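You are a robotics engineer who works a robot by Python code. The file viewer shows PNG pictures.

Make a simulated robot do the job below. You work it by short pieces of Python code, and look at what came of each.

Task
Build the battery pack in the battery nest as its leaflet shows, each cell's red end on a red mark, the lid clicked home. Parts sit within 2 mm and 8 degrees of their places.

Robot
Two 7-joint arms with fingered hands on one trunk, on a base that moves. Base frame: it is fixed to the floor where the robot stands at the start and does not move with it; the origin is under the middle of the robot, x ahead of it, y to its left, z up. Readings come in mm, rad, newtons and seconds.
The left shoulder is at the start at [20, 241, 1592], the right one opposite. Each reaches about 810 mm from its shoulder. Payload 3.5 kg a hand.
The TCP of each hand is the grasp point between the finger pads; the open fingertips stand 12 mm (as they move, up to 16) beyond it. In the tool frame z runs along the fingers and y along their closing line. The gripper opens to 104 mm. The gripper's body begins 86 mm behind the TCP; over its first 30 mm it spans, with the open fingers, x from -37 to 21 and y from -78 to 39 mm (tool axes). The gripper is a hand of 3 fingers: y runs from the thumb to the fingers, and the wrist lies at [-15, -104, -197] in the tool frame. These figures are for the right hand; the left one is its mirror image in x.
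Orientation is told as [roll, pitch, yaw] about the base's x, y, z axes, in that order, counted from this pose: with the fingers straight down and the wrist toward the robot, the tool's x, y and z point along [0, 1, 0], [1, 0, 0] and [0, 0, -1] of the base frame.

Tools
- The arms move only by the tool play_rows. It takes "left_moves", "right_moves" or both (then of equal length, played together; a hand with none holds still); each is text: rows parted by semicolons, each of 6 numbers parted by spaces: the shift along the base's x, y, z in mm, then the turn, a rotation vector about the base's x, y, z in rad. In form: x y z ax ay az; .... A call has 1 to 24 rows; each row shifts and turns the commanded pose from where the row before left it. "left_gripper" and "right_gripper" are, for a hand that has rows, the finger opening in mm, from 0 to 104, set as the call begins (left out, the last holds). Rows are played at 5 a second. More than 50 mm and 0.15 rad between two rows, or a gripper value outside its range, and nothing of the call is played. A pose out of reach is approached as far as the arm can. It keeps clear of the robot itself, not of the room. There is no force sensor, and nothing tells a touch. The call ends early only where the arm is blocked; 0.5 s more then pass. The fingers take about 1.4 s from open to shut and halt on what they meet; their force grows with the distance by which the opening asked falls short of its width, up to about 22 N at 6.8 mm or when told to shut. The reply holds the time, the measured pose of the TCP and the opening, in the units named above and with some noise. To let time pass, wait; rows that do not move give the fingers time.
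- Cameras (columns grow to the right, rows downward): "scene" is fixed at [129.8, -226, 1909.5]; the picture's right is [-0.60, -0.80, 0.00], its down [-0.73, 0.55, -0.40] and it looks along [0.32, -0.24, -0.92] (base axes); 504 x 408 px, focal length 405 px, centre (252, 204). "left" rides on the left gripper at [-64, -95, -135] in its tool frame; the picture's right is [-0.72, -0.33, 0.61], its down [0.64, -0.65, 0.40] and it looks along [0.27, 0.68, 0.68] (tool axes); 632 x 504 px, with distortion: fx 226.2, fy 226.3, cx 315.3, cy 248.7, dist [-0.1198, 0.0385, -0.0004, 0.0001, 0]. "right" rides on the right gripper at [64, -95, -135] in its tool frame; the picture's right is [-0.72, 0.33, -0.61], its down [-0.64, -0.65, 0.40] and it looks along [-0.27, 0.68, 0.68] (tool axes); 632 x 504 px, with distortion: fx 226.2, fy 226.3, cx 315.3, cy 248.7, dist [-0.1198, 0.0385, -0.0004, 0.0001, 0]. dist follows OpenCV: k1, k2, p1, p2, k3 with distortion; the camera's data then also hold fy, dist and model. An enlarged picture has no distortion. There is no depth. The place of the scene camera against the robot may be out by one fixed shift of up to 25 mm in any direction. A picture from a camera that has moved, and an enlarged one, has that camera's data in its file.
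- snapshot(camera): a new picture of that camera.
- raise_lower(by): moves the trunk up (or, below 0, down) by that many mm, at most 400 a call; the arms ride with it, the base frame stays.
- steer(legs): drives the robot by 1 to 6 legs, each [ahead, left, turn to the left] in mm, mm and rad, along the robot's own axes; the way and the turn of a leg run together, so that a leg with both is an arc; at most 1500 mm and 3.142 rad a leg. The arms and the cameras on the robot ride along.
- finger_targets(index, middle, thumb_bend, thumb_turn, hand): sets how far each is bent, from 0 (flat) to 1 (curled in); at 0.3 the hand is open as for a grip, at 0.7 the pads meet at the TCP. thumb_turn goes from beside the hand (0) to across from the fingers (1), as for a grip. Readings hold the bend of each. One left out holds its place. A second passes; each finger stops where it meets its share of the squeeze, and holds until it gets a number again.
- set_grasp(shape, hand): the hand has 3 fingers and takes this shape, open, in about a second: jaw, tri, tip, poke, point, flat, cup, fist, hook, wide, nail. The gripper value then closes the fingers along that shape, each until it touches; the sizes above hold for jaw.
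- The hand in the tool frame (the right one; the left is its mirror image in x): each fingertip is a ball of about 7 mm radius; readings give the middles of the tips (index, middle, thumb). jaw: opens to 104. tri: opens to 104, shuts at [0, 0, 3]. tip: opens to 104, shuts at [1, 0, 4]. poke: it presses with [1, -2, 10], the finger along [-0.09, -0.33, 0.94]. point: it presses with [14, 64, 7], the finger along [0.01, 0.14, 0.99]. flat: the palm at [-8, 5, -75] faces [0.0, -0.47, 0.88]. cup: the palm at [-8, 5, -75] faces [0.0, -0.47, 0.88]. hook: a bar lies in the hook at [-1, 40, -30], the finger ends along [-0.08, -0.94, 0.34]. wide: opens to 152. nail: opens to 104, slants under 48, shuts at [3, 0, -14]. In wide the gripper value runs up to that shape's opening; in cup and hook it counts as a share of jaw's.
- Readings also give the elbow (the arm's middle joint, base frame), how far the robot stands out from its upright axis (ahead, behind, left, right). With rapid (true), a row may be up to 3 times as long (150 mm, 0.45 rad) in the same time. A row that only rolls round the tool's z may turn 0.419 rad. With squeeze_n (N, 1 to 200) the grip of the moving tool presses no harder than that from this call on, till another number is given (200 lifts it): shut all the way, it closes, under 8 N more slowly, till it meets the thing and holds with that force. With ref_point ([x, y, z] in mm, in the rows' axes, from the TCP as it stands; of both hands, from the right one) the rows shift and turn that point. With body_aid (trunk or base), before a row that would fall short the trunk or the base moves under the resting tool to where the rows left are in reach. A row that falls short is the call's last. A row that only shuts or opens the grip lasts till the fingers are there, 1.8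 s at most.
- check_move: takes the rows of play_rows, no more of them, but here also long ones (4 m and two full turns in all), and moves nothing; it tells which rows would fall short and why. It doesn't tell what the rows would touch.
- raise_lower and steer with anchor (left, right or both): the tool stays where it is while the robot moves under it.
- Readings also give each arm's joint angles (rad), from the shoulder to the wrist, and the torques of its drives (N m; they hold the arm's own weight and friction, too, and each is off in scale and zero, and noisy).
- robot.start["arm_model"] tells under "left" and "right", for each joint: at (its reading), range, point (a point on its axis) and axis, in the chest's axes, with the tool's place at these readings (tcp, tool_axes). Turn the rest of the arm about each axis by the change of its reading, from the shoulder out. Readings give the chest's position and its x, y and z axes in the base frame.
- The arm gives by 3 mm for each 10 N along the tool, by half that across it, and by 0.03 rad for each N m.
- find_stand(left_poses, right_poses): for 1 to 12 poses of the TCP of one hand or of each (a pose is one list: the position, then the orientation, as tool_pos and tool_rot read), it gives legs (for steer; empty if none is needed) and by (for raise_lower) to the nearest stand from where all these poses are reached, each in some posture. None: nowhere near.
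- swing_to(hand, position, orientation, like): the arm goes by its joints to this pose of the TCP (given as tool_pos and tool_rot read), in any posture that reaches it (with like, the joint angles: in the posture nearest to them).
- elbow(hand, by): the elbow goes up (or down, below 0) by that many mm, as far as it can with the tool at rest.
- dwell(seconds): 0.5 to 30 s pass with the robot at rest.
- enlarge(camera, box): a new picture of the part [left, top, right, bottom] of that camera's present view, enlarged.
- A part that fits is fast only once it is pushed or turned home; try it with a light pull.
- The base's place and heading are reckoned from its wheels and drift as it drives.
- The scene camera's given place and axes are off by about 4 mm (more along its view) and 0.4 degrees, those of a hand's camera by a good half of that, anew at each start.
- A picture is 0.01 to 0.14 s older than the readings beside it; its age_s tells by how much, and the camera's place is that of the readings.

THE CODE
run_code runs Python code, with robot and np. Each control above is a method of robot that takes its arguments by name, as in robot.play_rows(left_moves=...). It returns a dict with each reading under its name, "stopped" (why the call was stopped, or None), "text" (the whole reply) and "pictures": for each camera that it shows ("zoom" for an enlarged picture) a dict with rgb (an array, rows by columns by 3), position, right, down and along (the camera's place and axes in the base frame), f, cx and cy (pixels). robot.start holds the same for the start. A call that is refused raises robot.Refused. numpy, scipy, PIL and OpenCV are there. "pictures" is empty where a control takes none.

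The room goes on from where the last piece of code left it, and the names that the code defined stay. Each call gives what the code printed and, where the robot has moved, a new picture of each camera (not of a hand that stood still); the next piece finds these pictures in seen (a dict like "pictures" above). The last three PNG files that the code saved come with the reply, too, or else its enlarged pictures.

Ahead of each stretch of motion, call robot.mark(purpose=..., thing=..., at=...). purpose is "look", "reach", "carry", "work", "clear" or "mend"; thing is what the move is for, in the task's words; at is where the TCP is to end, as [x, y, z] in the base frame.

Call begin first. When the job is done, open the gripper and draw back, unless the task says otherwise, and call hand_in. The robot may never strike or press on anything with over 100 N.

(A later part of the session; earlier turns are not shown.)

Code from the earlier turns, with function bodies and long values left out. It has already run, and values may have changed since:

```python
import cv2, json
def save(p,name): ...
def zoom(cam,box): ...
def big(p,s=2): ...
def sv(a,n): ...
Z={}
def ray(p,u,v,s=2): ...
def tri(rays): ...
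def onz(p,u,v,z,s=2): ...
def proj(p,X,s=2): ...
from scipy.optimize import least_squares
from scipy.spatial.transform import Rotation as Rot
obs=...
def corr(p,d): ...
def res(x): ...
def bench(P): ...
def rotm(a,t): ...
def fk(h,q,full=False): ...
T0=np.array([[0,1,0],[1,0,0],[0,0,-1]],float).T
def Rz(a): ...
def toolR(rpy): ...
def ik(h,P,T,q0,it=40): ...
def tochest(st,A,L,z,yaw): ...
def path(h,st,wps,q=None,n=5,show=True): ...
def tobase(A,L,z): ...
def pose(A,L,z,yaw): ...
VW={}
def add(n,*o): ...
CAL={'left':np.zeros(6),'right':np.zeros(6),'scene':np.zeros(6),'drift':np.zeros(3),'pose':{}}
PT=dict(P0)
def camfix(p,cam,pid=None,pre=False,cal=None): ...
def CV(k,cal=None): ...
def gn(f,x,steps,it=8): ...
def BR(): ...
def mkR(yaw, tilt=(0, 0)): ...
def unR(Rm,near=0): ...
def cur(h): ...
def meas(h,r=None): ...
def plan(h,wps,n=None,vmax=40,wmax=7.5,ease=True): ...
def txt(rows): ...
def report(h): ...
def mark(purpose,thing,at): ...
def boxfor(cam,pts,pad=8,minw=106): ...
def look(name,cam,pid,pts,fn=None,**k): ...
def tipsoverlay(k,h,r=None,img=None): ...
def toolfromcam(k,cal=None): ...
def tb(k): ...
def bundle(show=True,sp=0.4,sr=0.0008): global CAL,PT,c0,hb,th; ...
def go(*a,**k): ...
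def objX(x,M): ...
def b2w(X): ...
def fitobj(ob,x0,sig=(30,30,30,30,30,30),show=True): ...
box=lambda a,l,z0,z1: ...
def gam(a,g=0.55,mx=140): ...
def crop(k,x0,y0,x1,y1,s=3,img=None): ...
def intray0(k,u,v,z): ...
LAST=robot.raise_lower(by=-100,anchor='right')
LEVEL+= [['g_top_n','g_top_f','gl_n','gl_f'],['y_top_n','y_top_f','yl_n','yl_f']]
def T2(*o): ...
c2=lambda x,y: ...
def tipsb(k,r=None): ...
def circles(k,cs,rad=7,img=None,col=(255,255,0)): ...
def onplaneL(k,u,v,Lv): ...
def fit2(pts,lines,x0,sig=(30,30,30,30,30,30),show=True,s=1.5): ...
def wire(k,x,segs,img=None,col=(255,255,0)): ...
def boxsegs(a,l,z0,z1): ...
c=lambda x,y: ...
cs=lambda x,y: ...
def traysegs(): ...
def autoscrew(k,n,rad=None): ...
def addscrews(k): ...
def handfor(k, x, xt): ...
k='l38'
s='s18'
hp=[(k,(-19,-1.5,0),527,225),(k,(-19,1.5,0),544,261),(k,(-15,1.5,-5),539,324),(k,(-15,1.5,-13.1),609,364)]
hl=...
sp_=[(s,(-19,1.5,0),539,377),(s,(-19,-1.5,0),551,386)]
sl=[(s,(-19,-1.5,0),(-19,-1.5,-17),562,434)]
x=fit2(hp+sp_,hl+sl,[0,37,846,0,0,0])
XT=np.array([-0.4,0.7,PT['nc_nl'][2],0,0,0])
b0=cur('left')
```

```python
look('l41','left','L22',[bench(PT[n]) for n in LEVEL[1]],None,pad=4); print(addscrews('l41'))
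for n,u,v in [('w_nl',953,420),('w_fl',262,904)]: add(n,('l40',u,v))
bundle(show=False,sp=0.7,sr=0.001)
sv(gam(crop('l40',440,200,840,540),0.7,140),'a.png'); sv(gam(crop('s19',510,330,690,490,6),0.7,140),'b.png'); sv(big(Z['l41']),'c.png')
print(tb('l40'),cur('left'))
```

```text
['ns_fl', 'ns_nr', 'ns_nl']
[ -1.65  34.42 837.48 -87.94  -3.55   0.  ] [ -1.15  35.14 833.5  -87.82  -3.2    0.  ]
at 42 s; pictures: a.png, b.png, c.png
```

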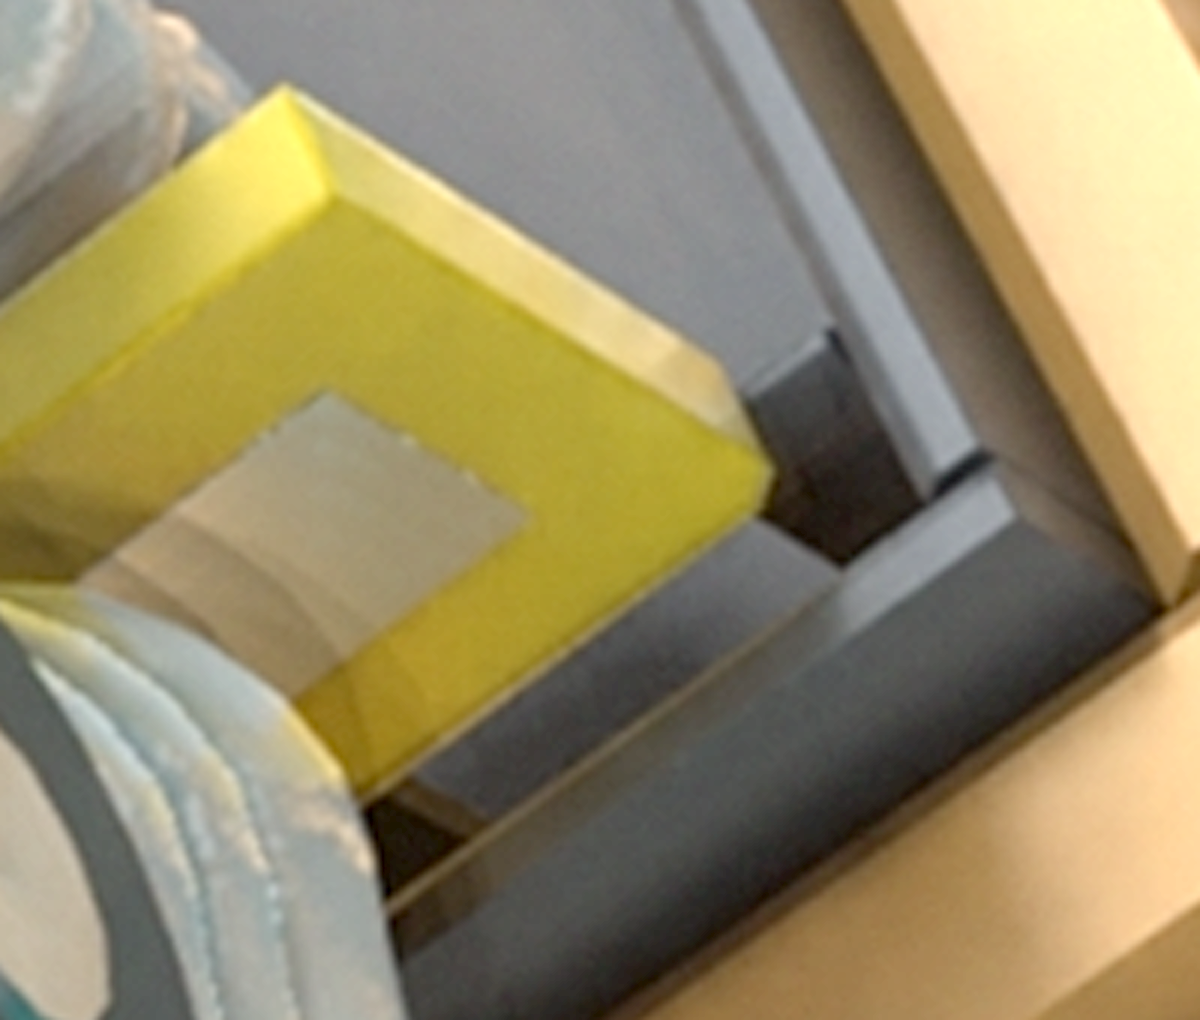

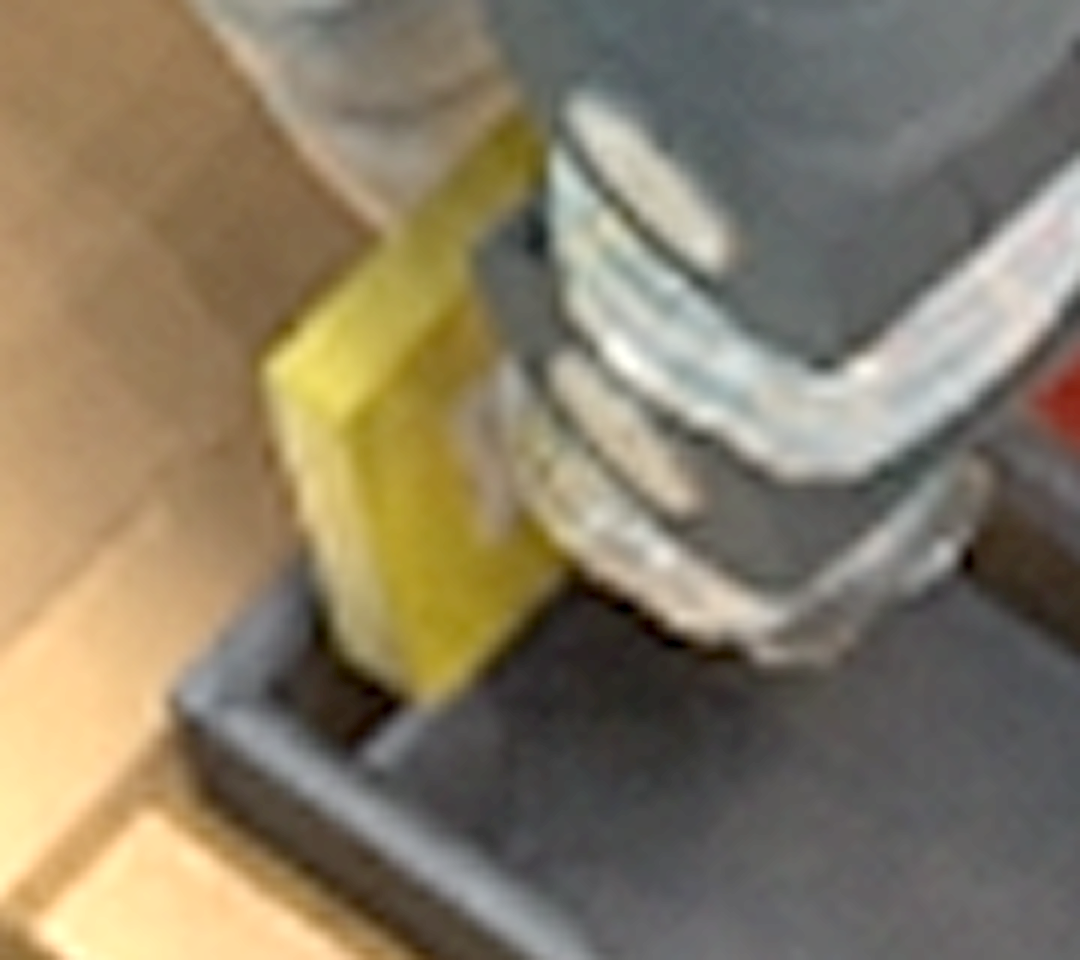

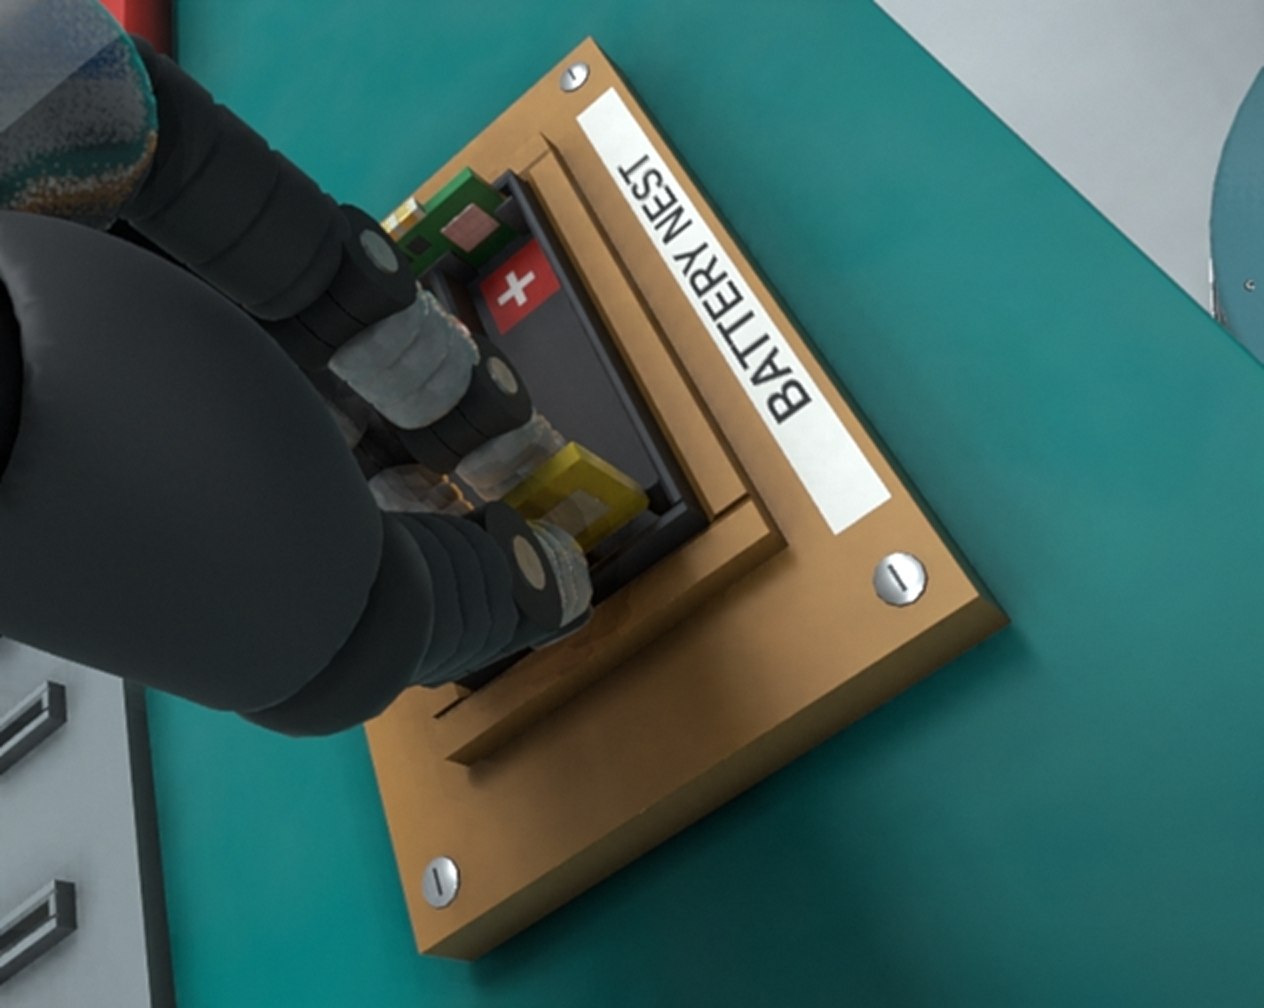

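```python
k='l40';s='s19'
c=lambda x,y:(440+x/3,200+y/3); cs=lambda x,y:(510+x/6,330+y/6)
hp=[(k,(-19,-1.5,0),*c(285,82)),(k,(-19,1.5,0),*c(337,192)),(k,(-15,1.5,-5),*c(324,388)),(k,(-15,1.5,-13.1),*c(533,513))]
hl=[(k,(-19,-1.5,0),(19,-1.5,0),*c(0,306)),(k,(-19,1.5,0),(19,1.5,0),*c(0,448)),(k,(-19,1.5,0),(-19,1.5,-17),*c(755,448)),(k,(-19,1.5,-13.1),(19,1.5,-13.1),*c(290,700)),(k,(-19,1.5,-5),(19,1.5,-5),*c(75,585))]
sp_=[(s,(-19,1.5,0),*cs(262,372)),(s,(-19,-1.5,0),*cs(343,428))]
sl=[(s,(-19,-1.5,0),(-19,-1.5,-17),*cs(410,685)),(s,(-19,1.5,0),(19,1.5,0),*cs(515,110))]
x=fit2(hp+sp_,hl+sl,[0,37,841,0,0,0])
print(objX(x,[(-19,0,-17.3),(19,0,-17.3)]),tb(k),cur('left'))
print('rib top',T2((k,*c(830,335)),(s,*cs(365,765))),'T_nl',T2((k,*c(1017,515)),(s,*cs(172,700))))
XT=np.array([-0.4,0.7,PT['nc_nl'][2],0,0,0])
sv(wire(k,XT,traysegs(),wire(k,x,boxsegs(19,1.5,-17.3,0)),(0,255,255)),'a.png')
```

```text
pose [  0.39  36.09 841.82   0.51  -0.27   0.14] sd [0.07 0.2  0.17 0.6  0.44 0.39] 
 res [-0.1, 0.3, -0.5, -0.7, 0.7, -0.6, 1.5, -0.3, 0.9, -0.7, -0.0, -1.3, 0.3, 1.0, -1.2, -0.2, -1.4, 1.1, 0.4]
[[-18.65  35.84 824.56]
 [ 19.35  36.18 824.47]] [ -1.65  34.42 837.48 -87.94  -3.55   0.  ] [ -1.15  35.14 833.5  -87.82  -3.2    0.  ]
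rib top (array([-20.88,  34.82, 823.91]), [0.05, 0.05]) T_nl (array([-22.66,  41.14, 823.57]), [0.04, 0.04])
at 42 s; pictures: a.png
```

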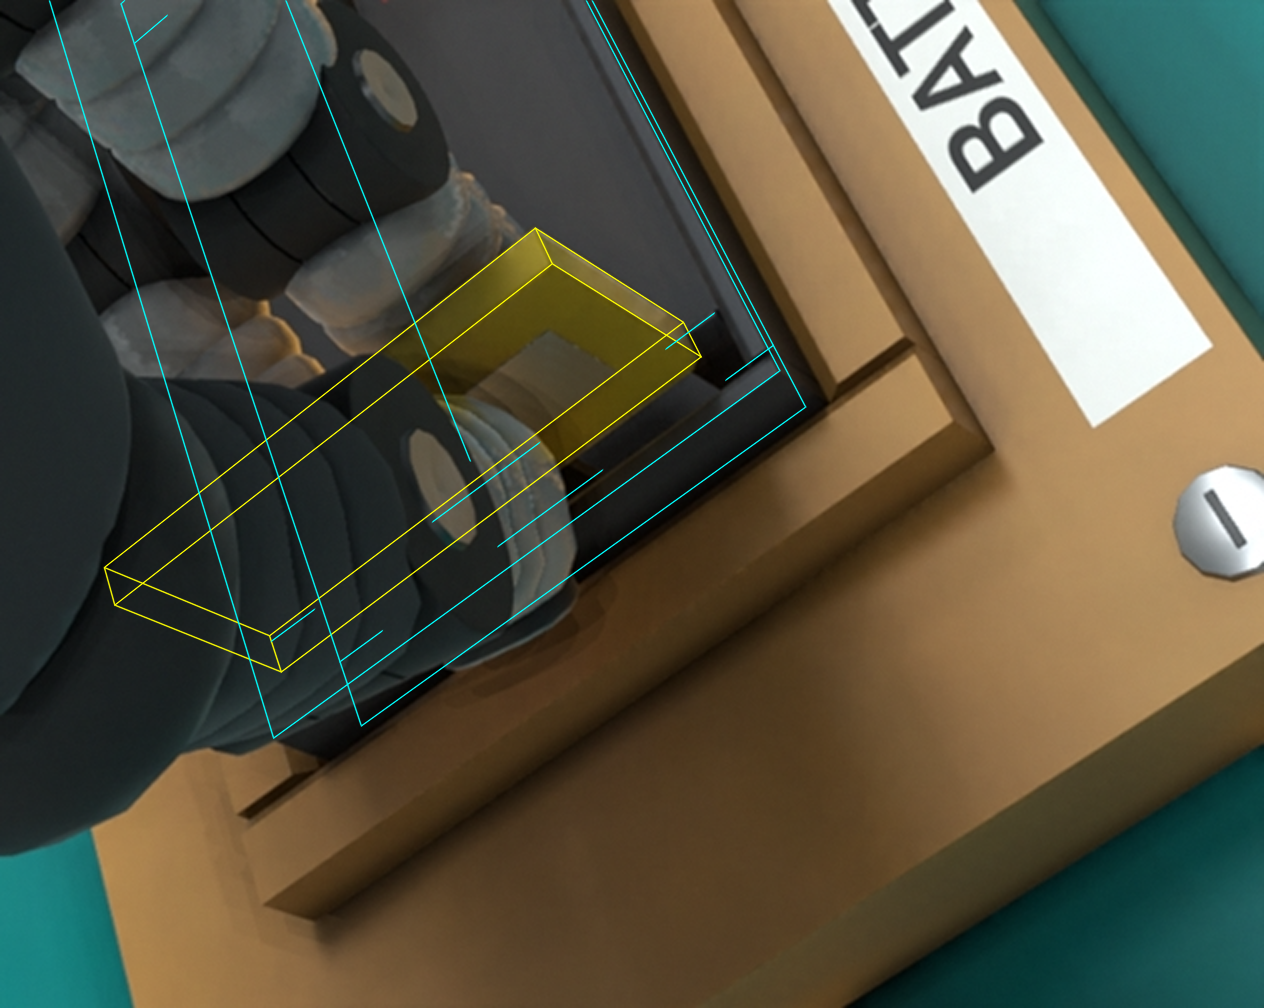

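```python
mark('mend','yellow board',(-1.7,35.9,833))
b0=cur('left')
go(left=[b0+[0,0,4,0,0,0],b0+[-0.4,0.7,5.0,-0.3,0.2,0]],n=2,ease=False)
look('l42','left','L23',[(-25,45,823),(25,45,823),(-25,20,815),(0,36,838),(-30,50,815)],None,pad=4)
look('l43','left','L23',[bench(PT[n]) for n in LEVEL[1]],None,pad=4); print(addscrews('l43'))
look('s20','scene','S',[(-47,68,813),(47,68,813),(-47,0,813),(0,20,850)],None,pad=4)
def quickpose(k,show=True):
    # refine only this stop's camera pose on the known points
    pid=VW[k][1]; ob=[(kk,PT[n],u,v) for n in obs if n in PT for kk,u,v in obs[n] if VW[kk][1]==pid]
    def f(d):
        cal=dict(CAL); cal['pose']={pid:d*[1,1,1,1e-3,1e-3,1e-3]}; C={kk:CV(kk,cal) for kk in {o[0] for o in ob}}
        return np.concatenate([(proj(C[kk],P)[0]-[u,v])/1.2 for kk,P,u,v in ob]+[d[:3]/0.7,d[3:]/1.0])
    o=least_squares(f,np.zeros(6)); CAL['pose'][pid]=o.x*[1,1,1,1e-3,1e-3,1e-3]
    if show: print('cam corr',o.x,'res',np.abs(o.fun[:-6]).max().round(1),'tool',tb(k))
quickpose('l43')
def follow(k0,x0,k1):
    P0_,R0=toolfromcam(k0);P1,R1=toolfromcam(k1);D=R1@R0.T
    Ro=BR()@Rot.from_rotvec(np.radians([x0[4],x0[5],0])).as_matrix()@Rz(np.radians(x0[3]))
    y,tl=unR(D@Ro@T0,x0[3]); return np.r_[bench(P1+D@(tobase(*x0[:3])-P0_)),y,tl]
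x2=follow('l40',x,'l42'); print(x2,objX(x2,[(-19,0,-17.3),(19,0,-17.3)]))
sv(wire('l42',XT,traysegs(),wire('l42',x2,boxsegs(19,1.5,-17.3,0)),(0,255,255)),'a.png')
sv(crop('s20',510,330,690,490,6,wire('s20',x2,boxsegs(19,1.5,-17.3,0),gam(big(Z['s20']),0.7,140))),'b.png')
```

```text
left cmd [ -1.55  35.84 838.5  -88.12  -3.     0.  ] meas-cmd [-0.4   1.36 -0.6  -0.38  0.42  0.05] gap 0.0 q [0.297, 0.906, -0.684, 1.775, 1.456, -0.979, -1.08]
t 42.3 chest [470.8, -184.1, 1291.0]
['ns_fl', 'ns_nr', 'ns_nl']
cam corr [ 0.34 -0.41 -0.07 -0.16 -0.05 -0.08] res 0.6 tool [ -2.44  35.76 838.9  -88.49  -2.73   0.1 ]
[ -0.37  37.35 843.26  -0.03   0.55   0.2 ] [[-19.43  37.53 826.03]
 [ 18.57  37.5  825.9 ]]
at 42 s; pictures: scene, a.png, b.png
```

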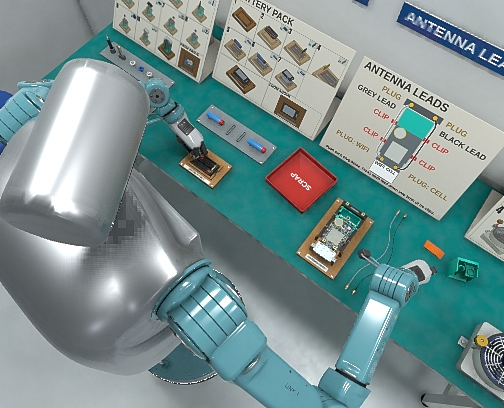

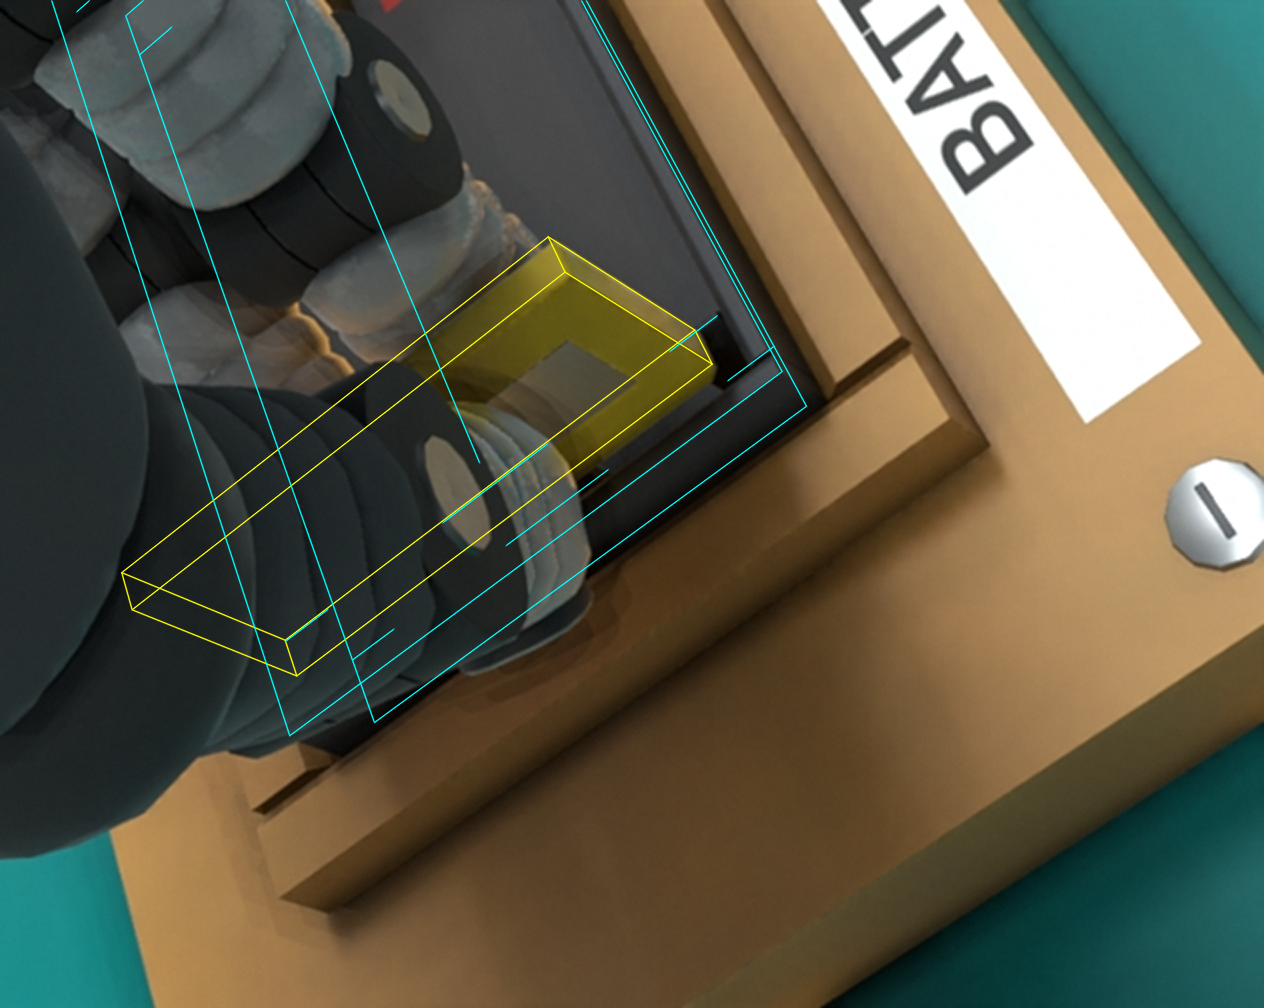

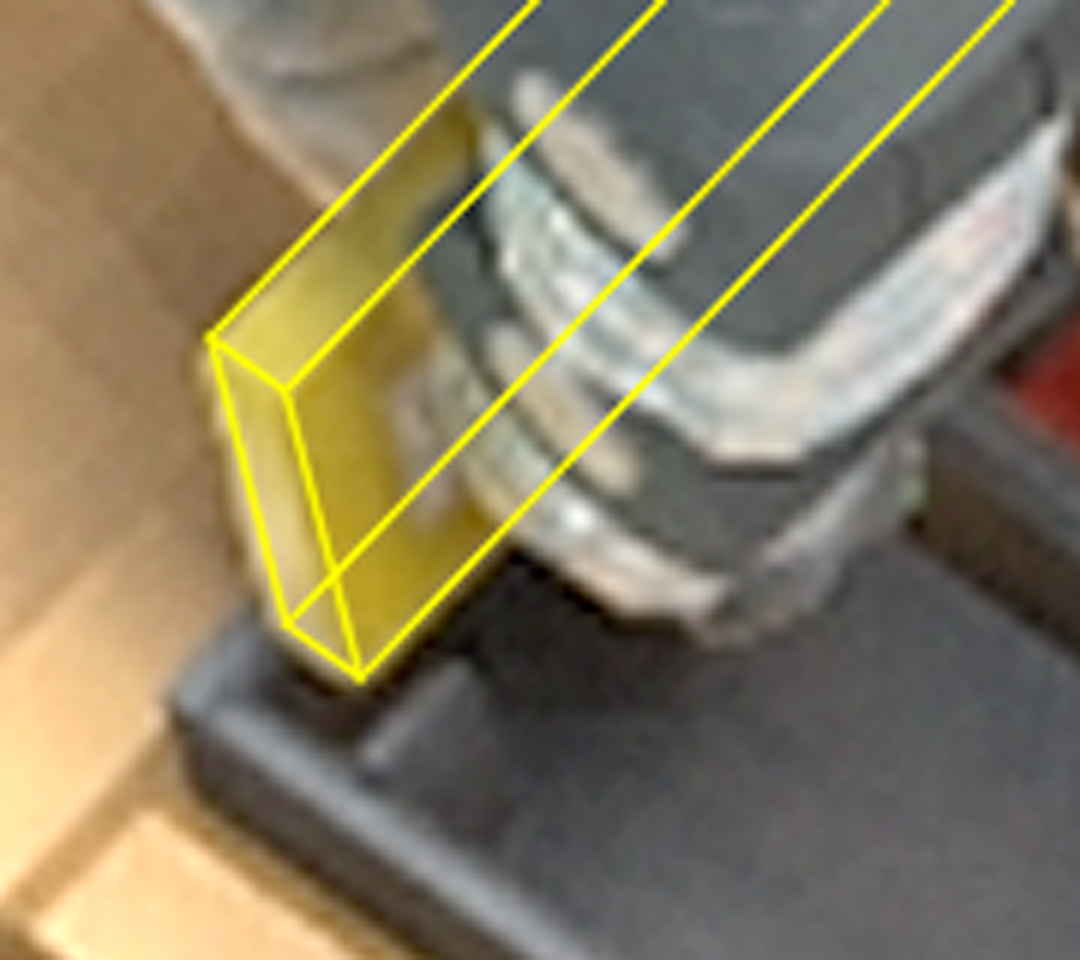

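```python
mark('carry','yellow board',(-1.5,35.8,833))
go(left=[cur('left')+[0,0,-5.5,0,0,0]],vmax=2)
look('l44','left','L24',[(-25,45,823),(25,45,823),(-25,20,815),(0,36,838),(-30,50,815)],None,pad=4)
look('s21','scene','S',[(-47,68,813),(47,68,813),(-47,0,813),(0,20,850)],None,pad=4)
sv(gam(big(Z['l44']),0.7,200),'a.png')
sv(crop('s21',510,330,690,490,6,gam(big(Z['s21']),0.7,140)),'b.png')
```

```text
left cmd [ -1.55  35.84 833.   -88.12  -3.     0.  ] meas-cmd [-0.79  0.12  1.2  -0.38  0.42  0.05] gap 0.0 q [0.295, 0.897, -0.688, 1.759, 1.456, -0.976, -1.093]
t 43.5 chest [470.8, -184.1, 1291.1]
at 44 s; pictures: scene, left, a.png, b.png
```

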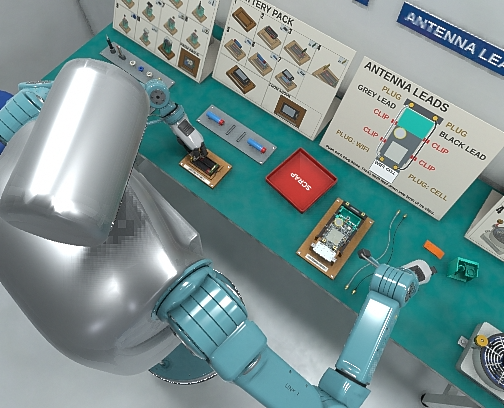

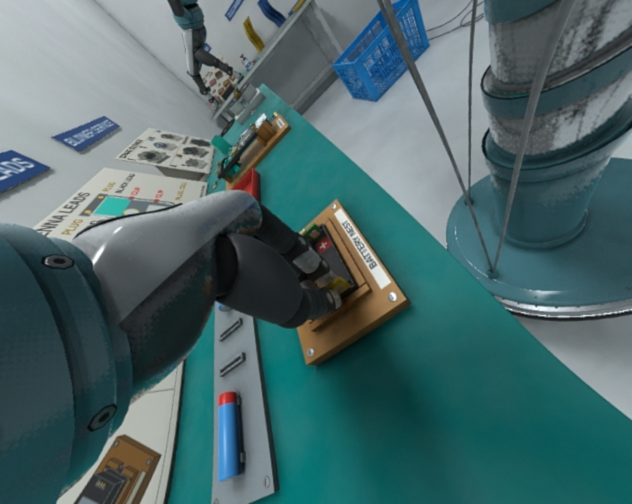

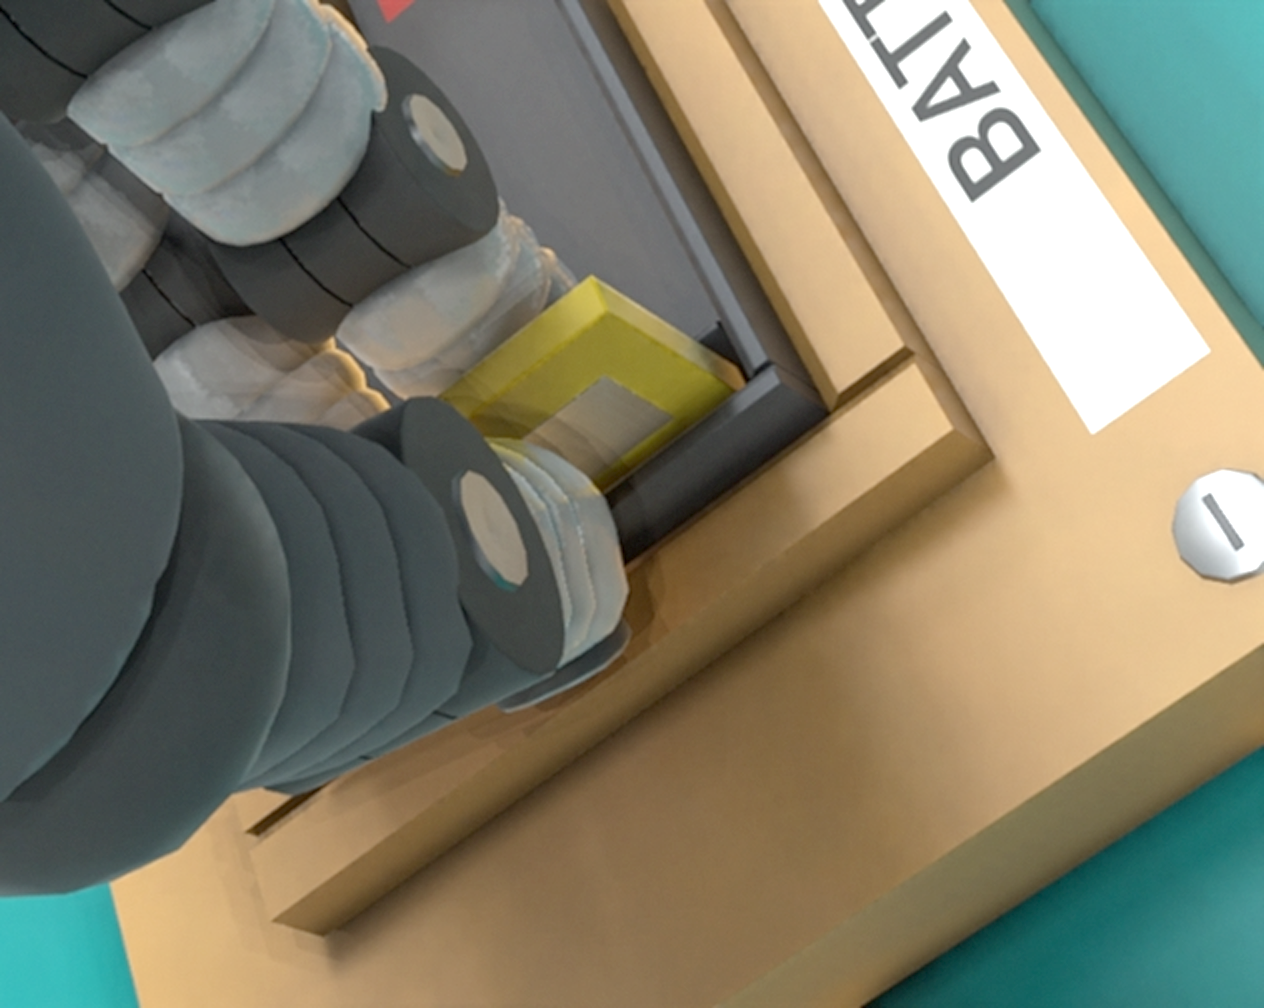

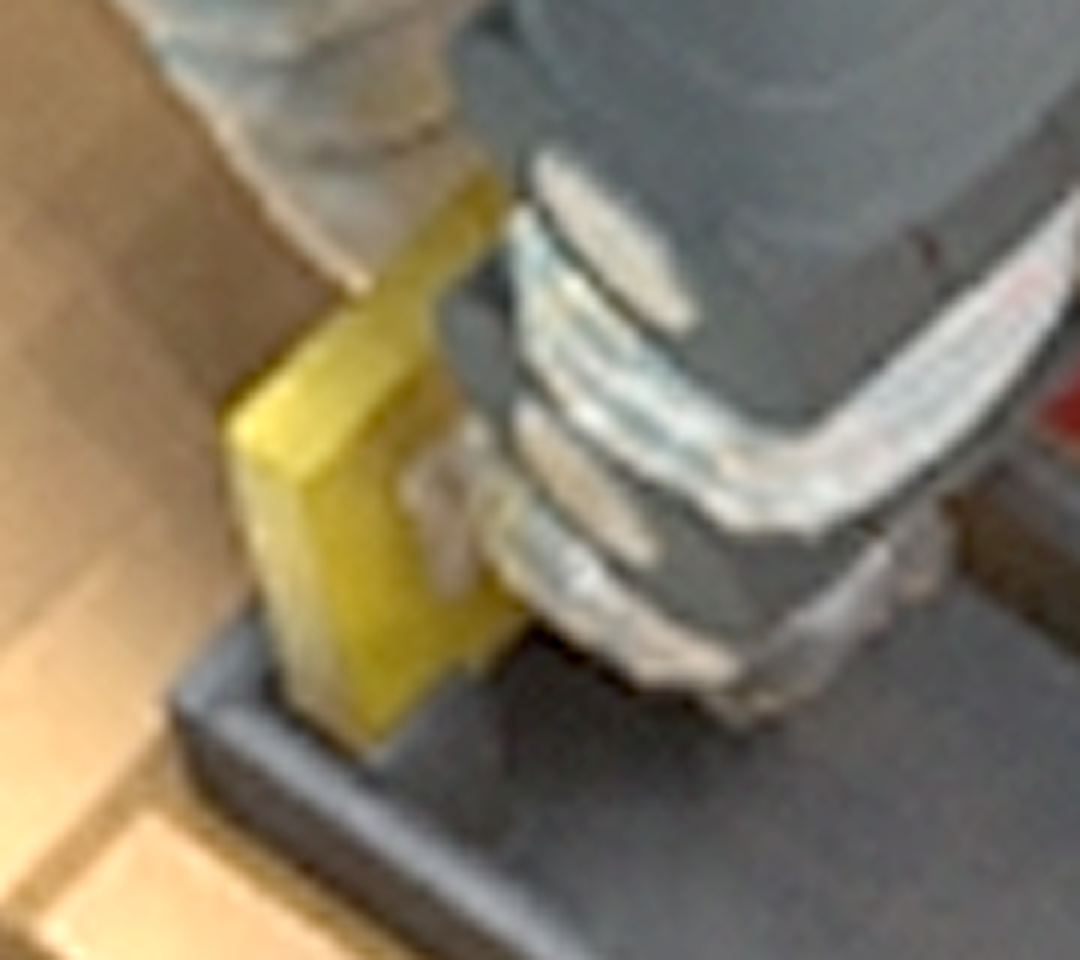

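```python
mark('clear','yellow board',(14,40,860))
go(left=[cur('left')],lg=14)
go(left=[cur('left')+[0,0,13,0,0,0],(16,42,862,-80,-2,0)],vmax=12)
look('l45','left','L25',[(-25,45,823),(25,45,823),(-25,20,815),(0,36,838),(-30,50,815)],'a.png',pad=4)
look('l46','left','L25',[bench(PT[n]) for n in LEVEL[1]],None,pad=4); print(addscrews('l46'))
look('s22','scene','S',[(-47,68,813),(47,68,813),(-47,0,813),(0,20,850)],'b.png',pad=4)
look('l47','left','L25',[(183,128,807),(117,128,807),(150,50,825)],'c.png',pad=8)
quickpose('l46')
```

```text
left cmd [ -1.55  35.84 833.   -88.12  -3.     0.  ] meas-cmd [-0.67  0.19  1.3  -0.38  0.42  0.05] gap 11.0 q [0.295, 0.897, -0.688, 1.759, 1.456, -0.976, -1.093]
t 44.9 chest [470.8, -184.1, 1291.1]
left cmd [ 16.  42. 862. -80.  -2.  -0.] meas-cmd [-0.87  0.53  0.6  -0.43 -0.02  0.24] gap 11.0 q [0.311, 0.941, -0.646, 1.831, 1.407, -0.962, -0.885]
t 46.1 chest [470.8, -184.1, 1291.1]
['ns_fl', 'ns_fr', 'ns_nr', 'ns_nl']
cam corr [ 0.54 -0.83  0.4  -0.44  0.08  0.35] res 0.5 tool [ 15.59  41.54 863.39 -80.43  -2.07   0.23]
at 46 s; pictures: scene, left, a.png, b.png, c.png
```

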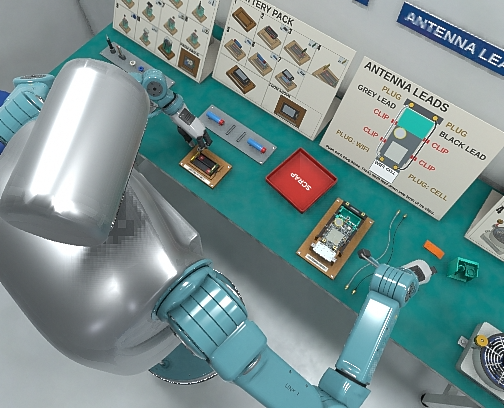

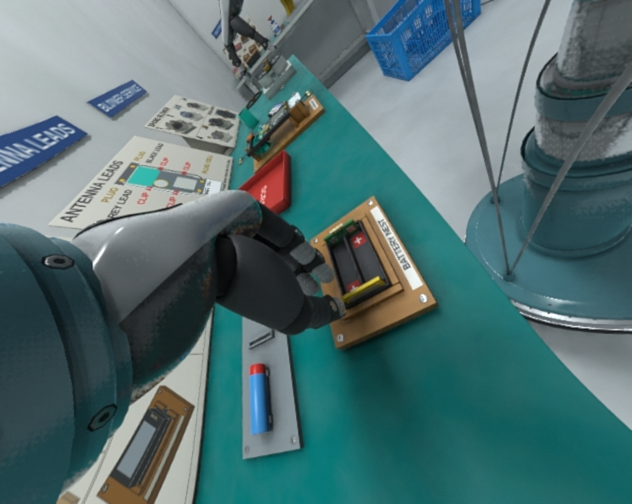

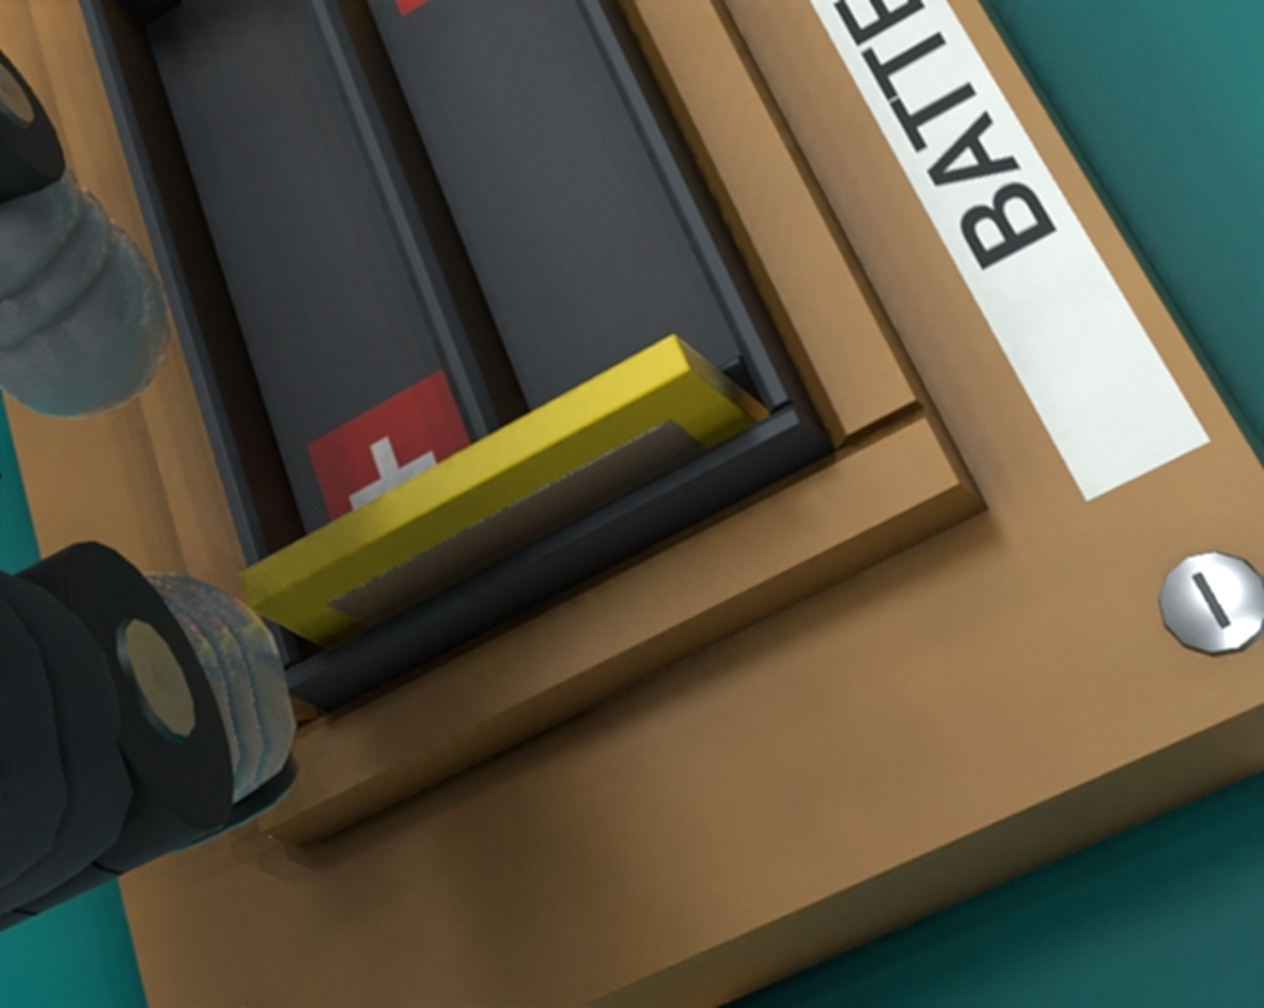

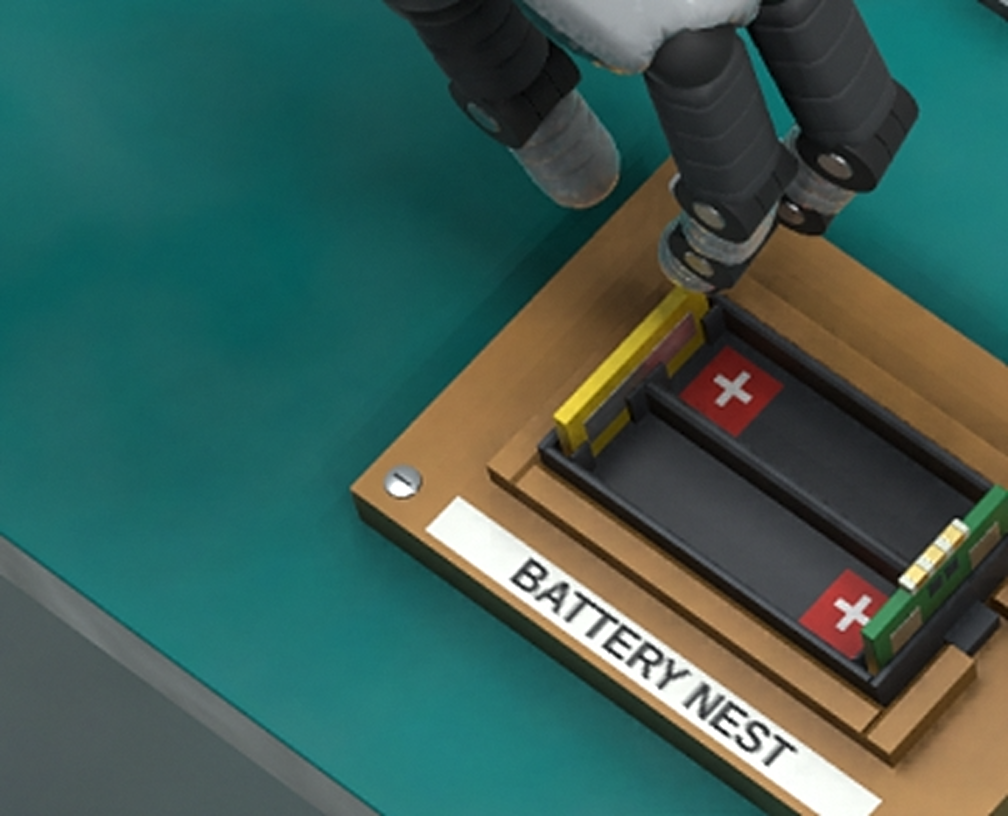

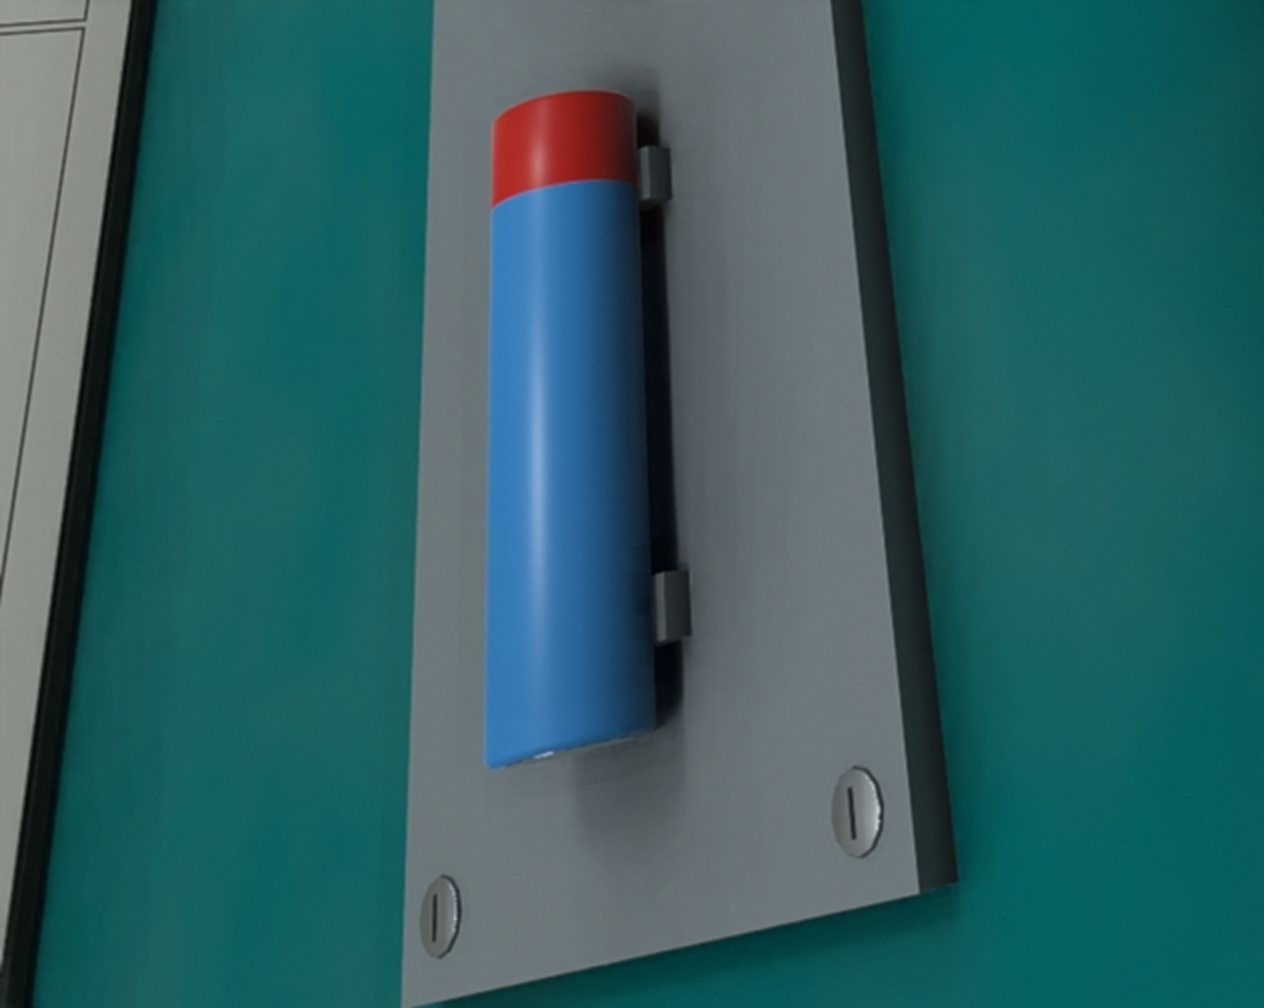

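```python
add('ps_nl',('l47',858,811)); add('ps_fl',('l47',440,916))
bundle(show=False,sp=0.7,sr=0.001)
k='l45';s='s22'
XY=fit2([(k,(-19,-1.5,0),673,334),(k,(-19,1.5,0),690,370),(k,(-15,1.5,-5),671,420),(k,(15,1.5,-5),328,603),(k,(19,-1.5,0),240,574),(s,(-19,1.5,0),553,416),(s,(-19,-1.5,0),566,425)],[],[0,37,833,0,0,0])
print(objX(XY,[(-19,0,-17.3),(19,0,-17.3)]))
from scipy.ndimage import map_coordinates
def axisof(p): # p: A,L,z of the centre, yaw (deg, of red end direction from +L), pitch (deg, red end up)
    y,t=np.radians(p[3:5]); return np.array([-np.sin(y)*np.cos(t),np.cos(y)*np.cos(t),np.sin(t)])
def benchray(c,u,v):
    o,d=ray(c,u,v); a=bench(o); return a,bench(o+d)-a
def cellmasks(img):
    a=img.astype(float)+2; Rr,G,B=a[...,0],a[...,1],a[...,2]
    blue=np.clip(((B-np.maximum(Rr,G))/B-0.10)/0.16,0,1)*(B>25); red=np.clip(((Rr-np.maximum(G,B))/Rr-0.15)/0.35,0,1)*(Rr>25)
    return blue,red
def celledges(k,p,r=9.0,sb=21.0,srange=(-29,29),win=14,skip=None):
    c=CV(k); img=cv2.GaussianBlur(big(Z[k]),(0,0),1.2); blue,red=cellmasks(img); both=np.maximum(blue,red); H,W=both.shape
    ax=axisof(p); o=bench(c['position']); out=[]
    def search(m,uv,n):
        t=np.arange(-win,win+0.01,0.5); xy=uv+t[:,None]*n-0.5
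        if xy.min()<0 or xy[:,0].max()>W-1 or xy[:,1].max()>H-1: return None
        v=map_coordinates(m,[xy[:,1],xy[:,0]],order=1)
        if v[:4].mean()<0.75 or v[-4:].mean()>0.25: return None
        i=np.where((v[:-1]>=0.5)&(v[1:]<0.5))[0]
        if len(i)!=1: return None
        i=i[0]; return uv+n*(t[i]+0.5*(v[i]-0.5)/(v[i]-v[i+1]))
    w=o-p[:3]; w-=ax*(w@ax); D=np.linalg.norm(w); e1=w/D; e2=np.cross(ax,e1); ph=np.arccos(r/D)
    for sg in(1,-1):
        for s in np.arange(srange[0],srange[1]+.1,2.0):
            if abs(s-sb)<2.5: continue
            rad=np.cos(ph)*e1+sg*np.sin(ph)*e2; P=p[:3]+ax*s+r*rad
            a,b,d=proj(c,b2w([P,P+ax,P+rad])); t=(b-a)/np.linalg.norm(b-a); n=np.array([t[1],-t[0]]); n*=np.sign(n@(d-a))
            q=search(both,a,n)
            if q is not None: out.append(('sil',k,q[0],q[1],sg,s))
    for an in np.linspace(-ph*0.75,ph*0.75,11):
        P=p[:3]+ax*sb+r*(np.cos(an)*e1+np.sin(an)*e2); a,b=proj(c,b2w([P,P+ax])); n=(b-a)/np.linalg.norm(b-a)
        q=search(np.clip(0.5+blue-red,0,1),a,n)
        if q is not None and red[int(q[1]+6*n[1]),int(q[0]+6*n[0])]>0.5: out.append(('band',k,q[0],q[1],0,an))
    return out
def cellres(E,RAYS,p,r,sb):
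    ax=axisof(p); res=[]
    for e,(o,d) in zip(E,RAYS):
        if e[0]=='sil':
            n=np.cross(d,ax); n/=np.linalg.norm(n); res.append(abs((o-p[:3])@n)-r)
        else:
            w=o-p[:3]; wp=w-ax*(w@ax); dp=d-ax*(d@ax); a=dp@dp; b=wp@dp; disc=max(b*b-a*(wp@wp-r*r),0); t=(-b-np.sqrt(disc))/a
            res.append((w+t*d)@ax-sb)
    return np.array(res)
def fitcell(ks,p0,sig=(5,5,5,10,10),r=9.0,sb=21.0,freer=False,wins=(30,12),extra=[],show=True,**kw):
    p0=np.array(p0,float); p=p0.copy()
    for win in wins:
        E=sum([celledges(k,p,r,sb,win=win if VW[k][0]!='scene' else max(6,win//2),**kw) for k in ks],[])+extra; C={k:CV(k) for k in {e[1] for e in E}}
        RAYS=[benchray(C[e[1]],e[2],e[3]) for e in E]; wt=np.array([0.3 if VW[e[1]][0]=='scene' else 0.15 for e in E])
        o=least_squares(lambda x:np.r_[cellres(E,RAYS,x[:5],x[5] if freer else r,sb)/wt,(x[:5]-p0)/np.array(sig),(x[5]-r)/1],np.r_[p,r],loss='cauchy',f_scale=1.5)
        p=o.x[:5]; rr=o.x[5]
    res=o.fun[:len(E)]*wt
    if show: print('cell',p,'r',round(rr,2),'sd',np.sqrt(np.diag(np.linalg.inv(o.jac.T@o.jac)))[:5],{k:(sum(e[1]==k and e[4]==1 for e in E),sum(e[1]==k and e[4]==-1 for e in E),sum(e[1]==k and e[4]==0 for e in E),round(float(np.median(np.abs([x for x,e in zip(res,E) if e[1]==k] or [0]))),2)) for k in ks})
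    global LASTE; LASTE=E
    return p
def cellwire(k,p,r=9.0,img=None,ss=(-32.5,21,32.5),col=(255,255,0)):
    img=big(Z[k]) if img is None else img; c=CV(k); ax=axisof(p); e1=np.cross(ax,[0,0,1]); e1/=np.linalg.norm(e1); e2=np.cross(ax,e1)
    for s in ss:
        pts=proj(c,b2w([p[:3]+ax*s+r*(np.cos(t)*e1+np.sin(t)*e2) for t in np.linspace(0,6.283,50)])); cv2.polylines(img,[(pts*16).astype(np.int32)],True,col,1,cv2.LINE_AA,4)
    for e in LASTE:
        if e[1]==k: cv2.circle(img,(int(e[2]),int(e[3])),2,(255,0,255),-1)
    return img
C1=fitcell(['l35','l47','s17','s2','l0','l6'],[150,85,816.3,180,0],freer=True)
sv(cellwire('l47',C1),'a.png'); sv(cellwire('s17',C1),'b.png'); sv(cellwire('l35',C1),'c.png')
```

```text
pose [ -0.39  37.09 832.89  -0.09  -0.48   0.17] sd [0.08 0.12 0.2  0.25 1.46 0.36] 
 res [0.8, 0.6, -0.3, -0.2, -0.0, -0.6, 0.2, 0.4, -0.2, -0.3, 0.7, -0.4, 0.1, -0.6]
[[-19.44  36.97 815.65]
 [ 18.56  36.91 815.53]]
cell [150.    84.89 816.19 180.33  -0.3 ] r 9.19 sd [0.03 0.03 0.04 0.1  0.11] {'l35': (27, 27, 11, 0.08), 'l47': (26, 27, 11, 0.05), 's17': (20, 26, 11, 0.11), 's2': (25, 27, 11, 0.1), 'l0': (16, 26, 10, 0.07), 'l6': (22, 27, 11, 0.08)}
at 46 s; pictures: a.png, b.png, c.png
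```

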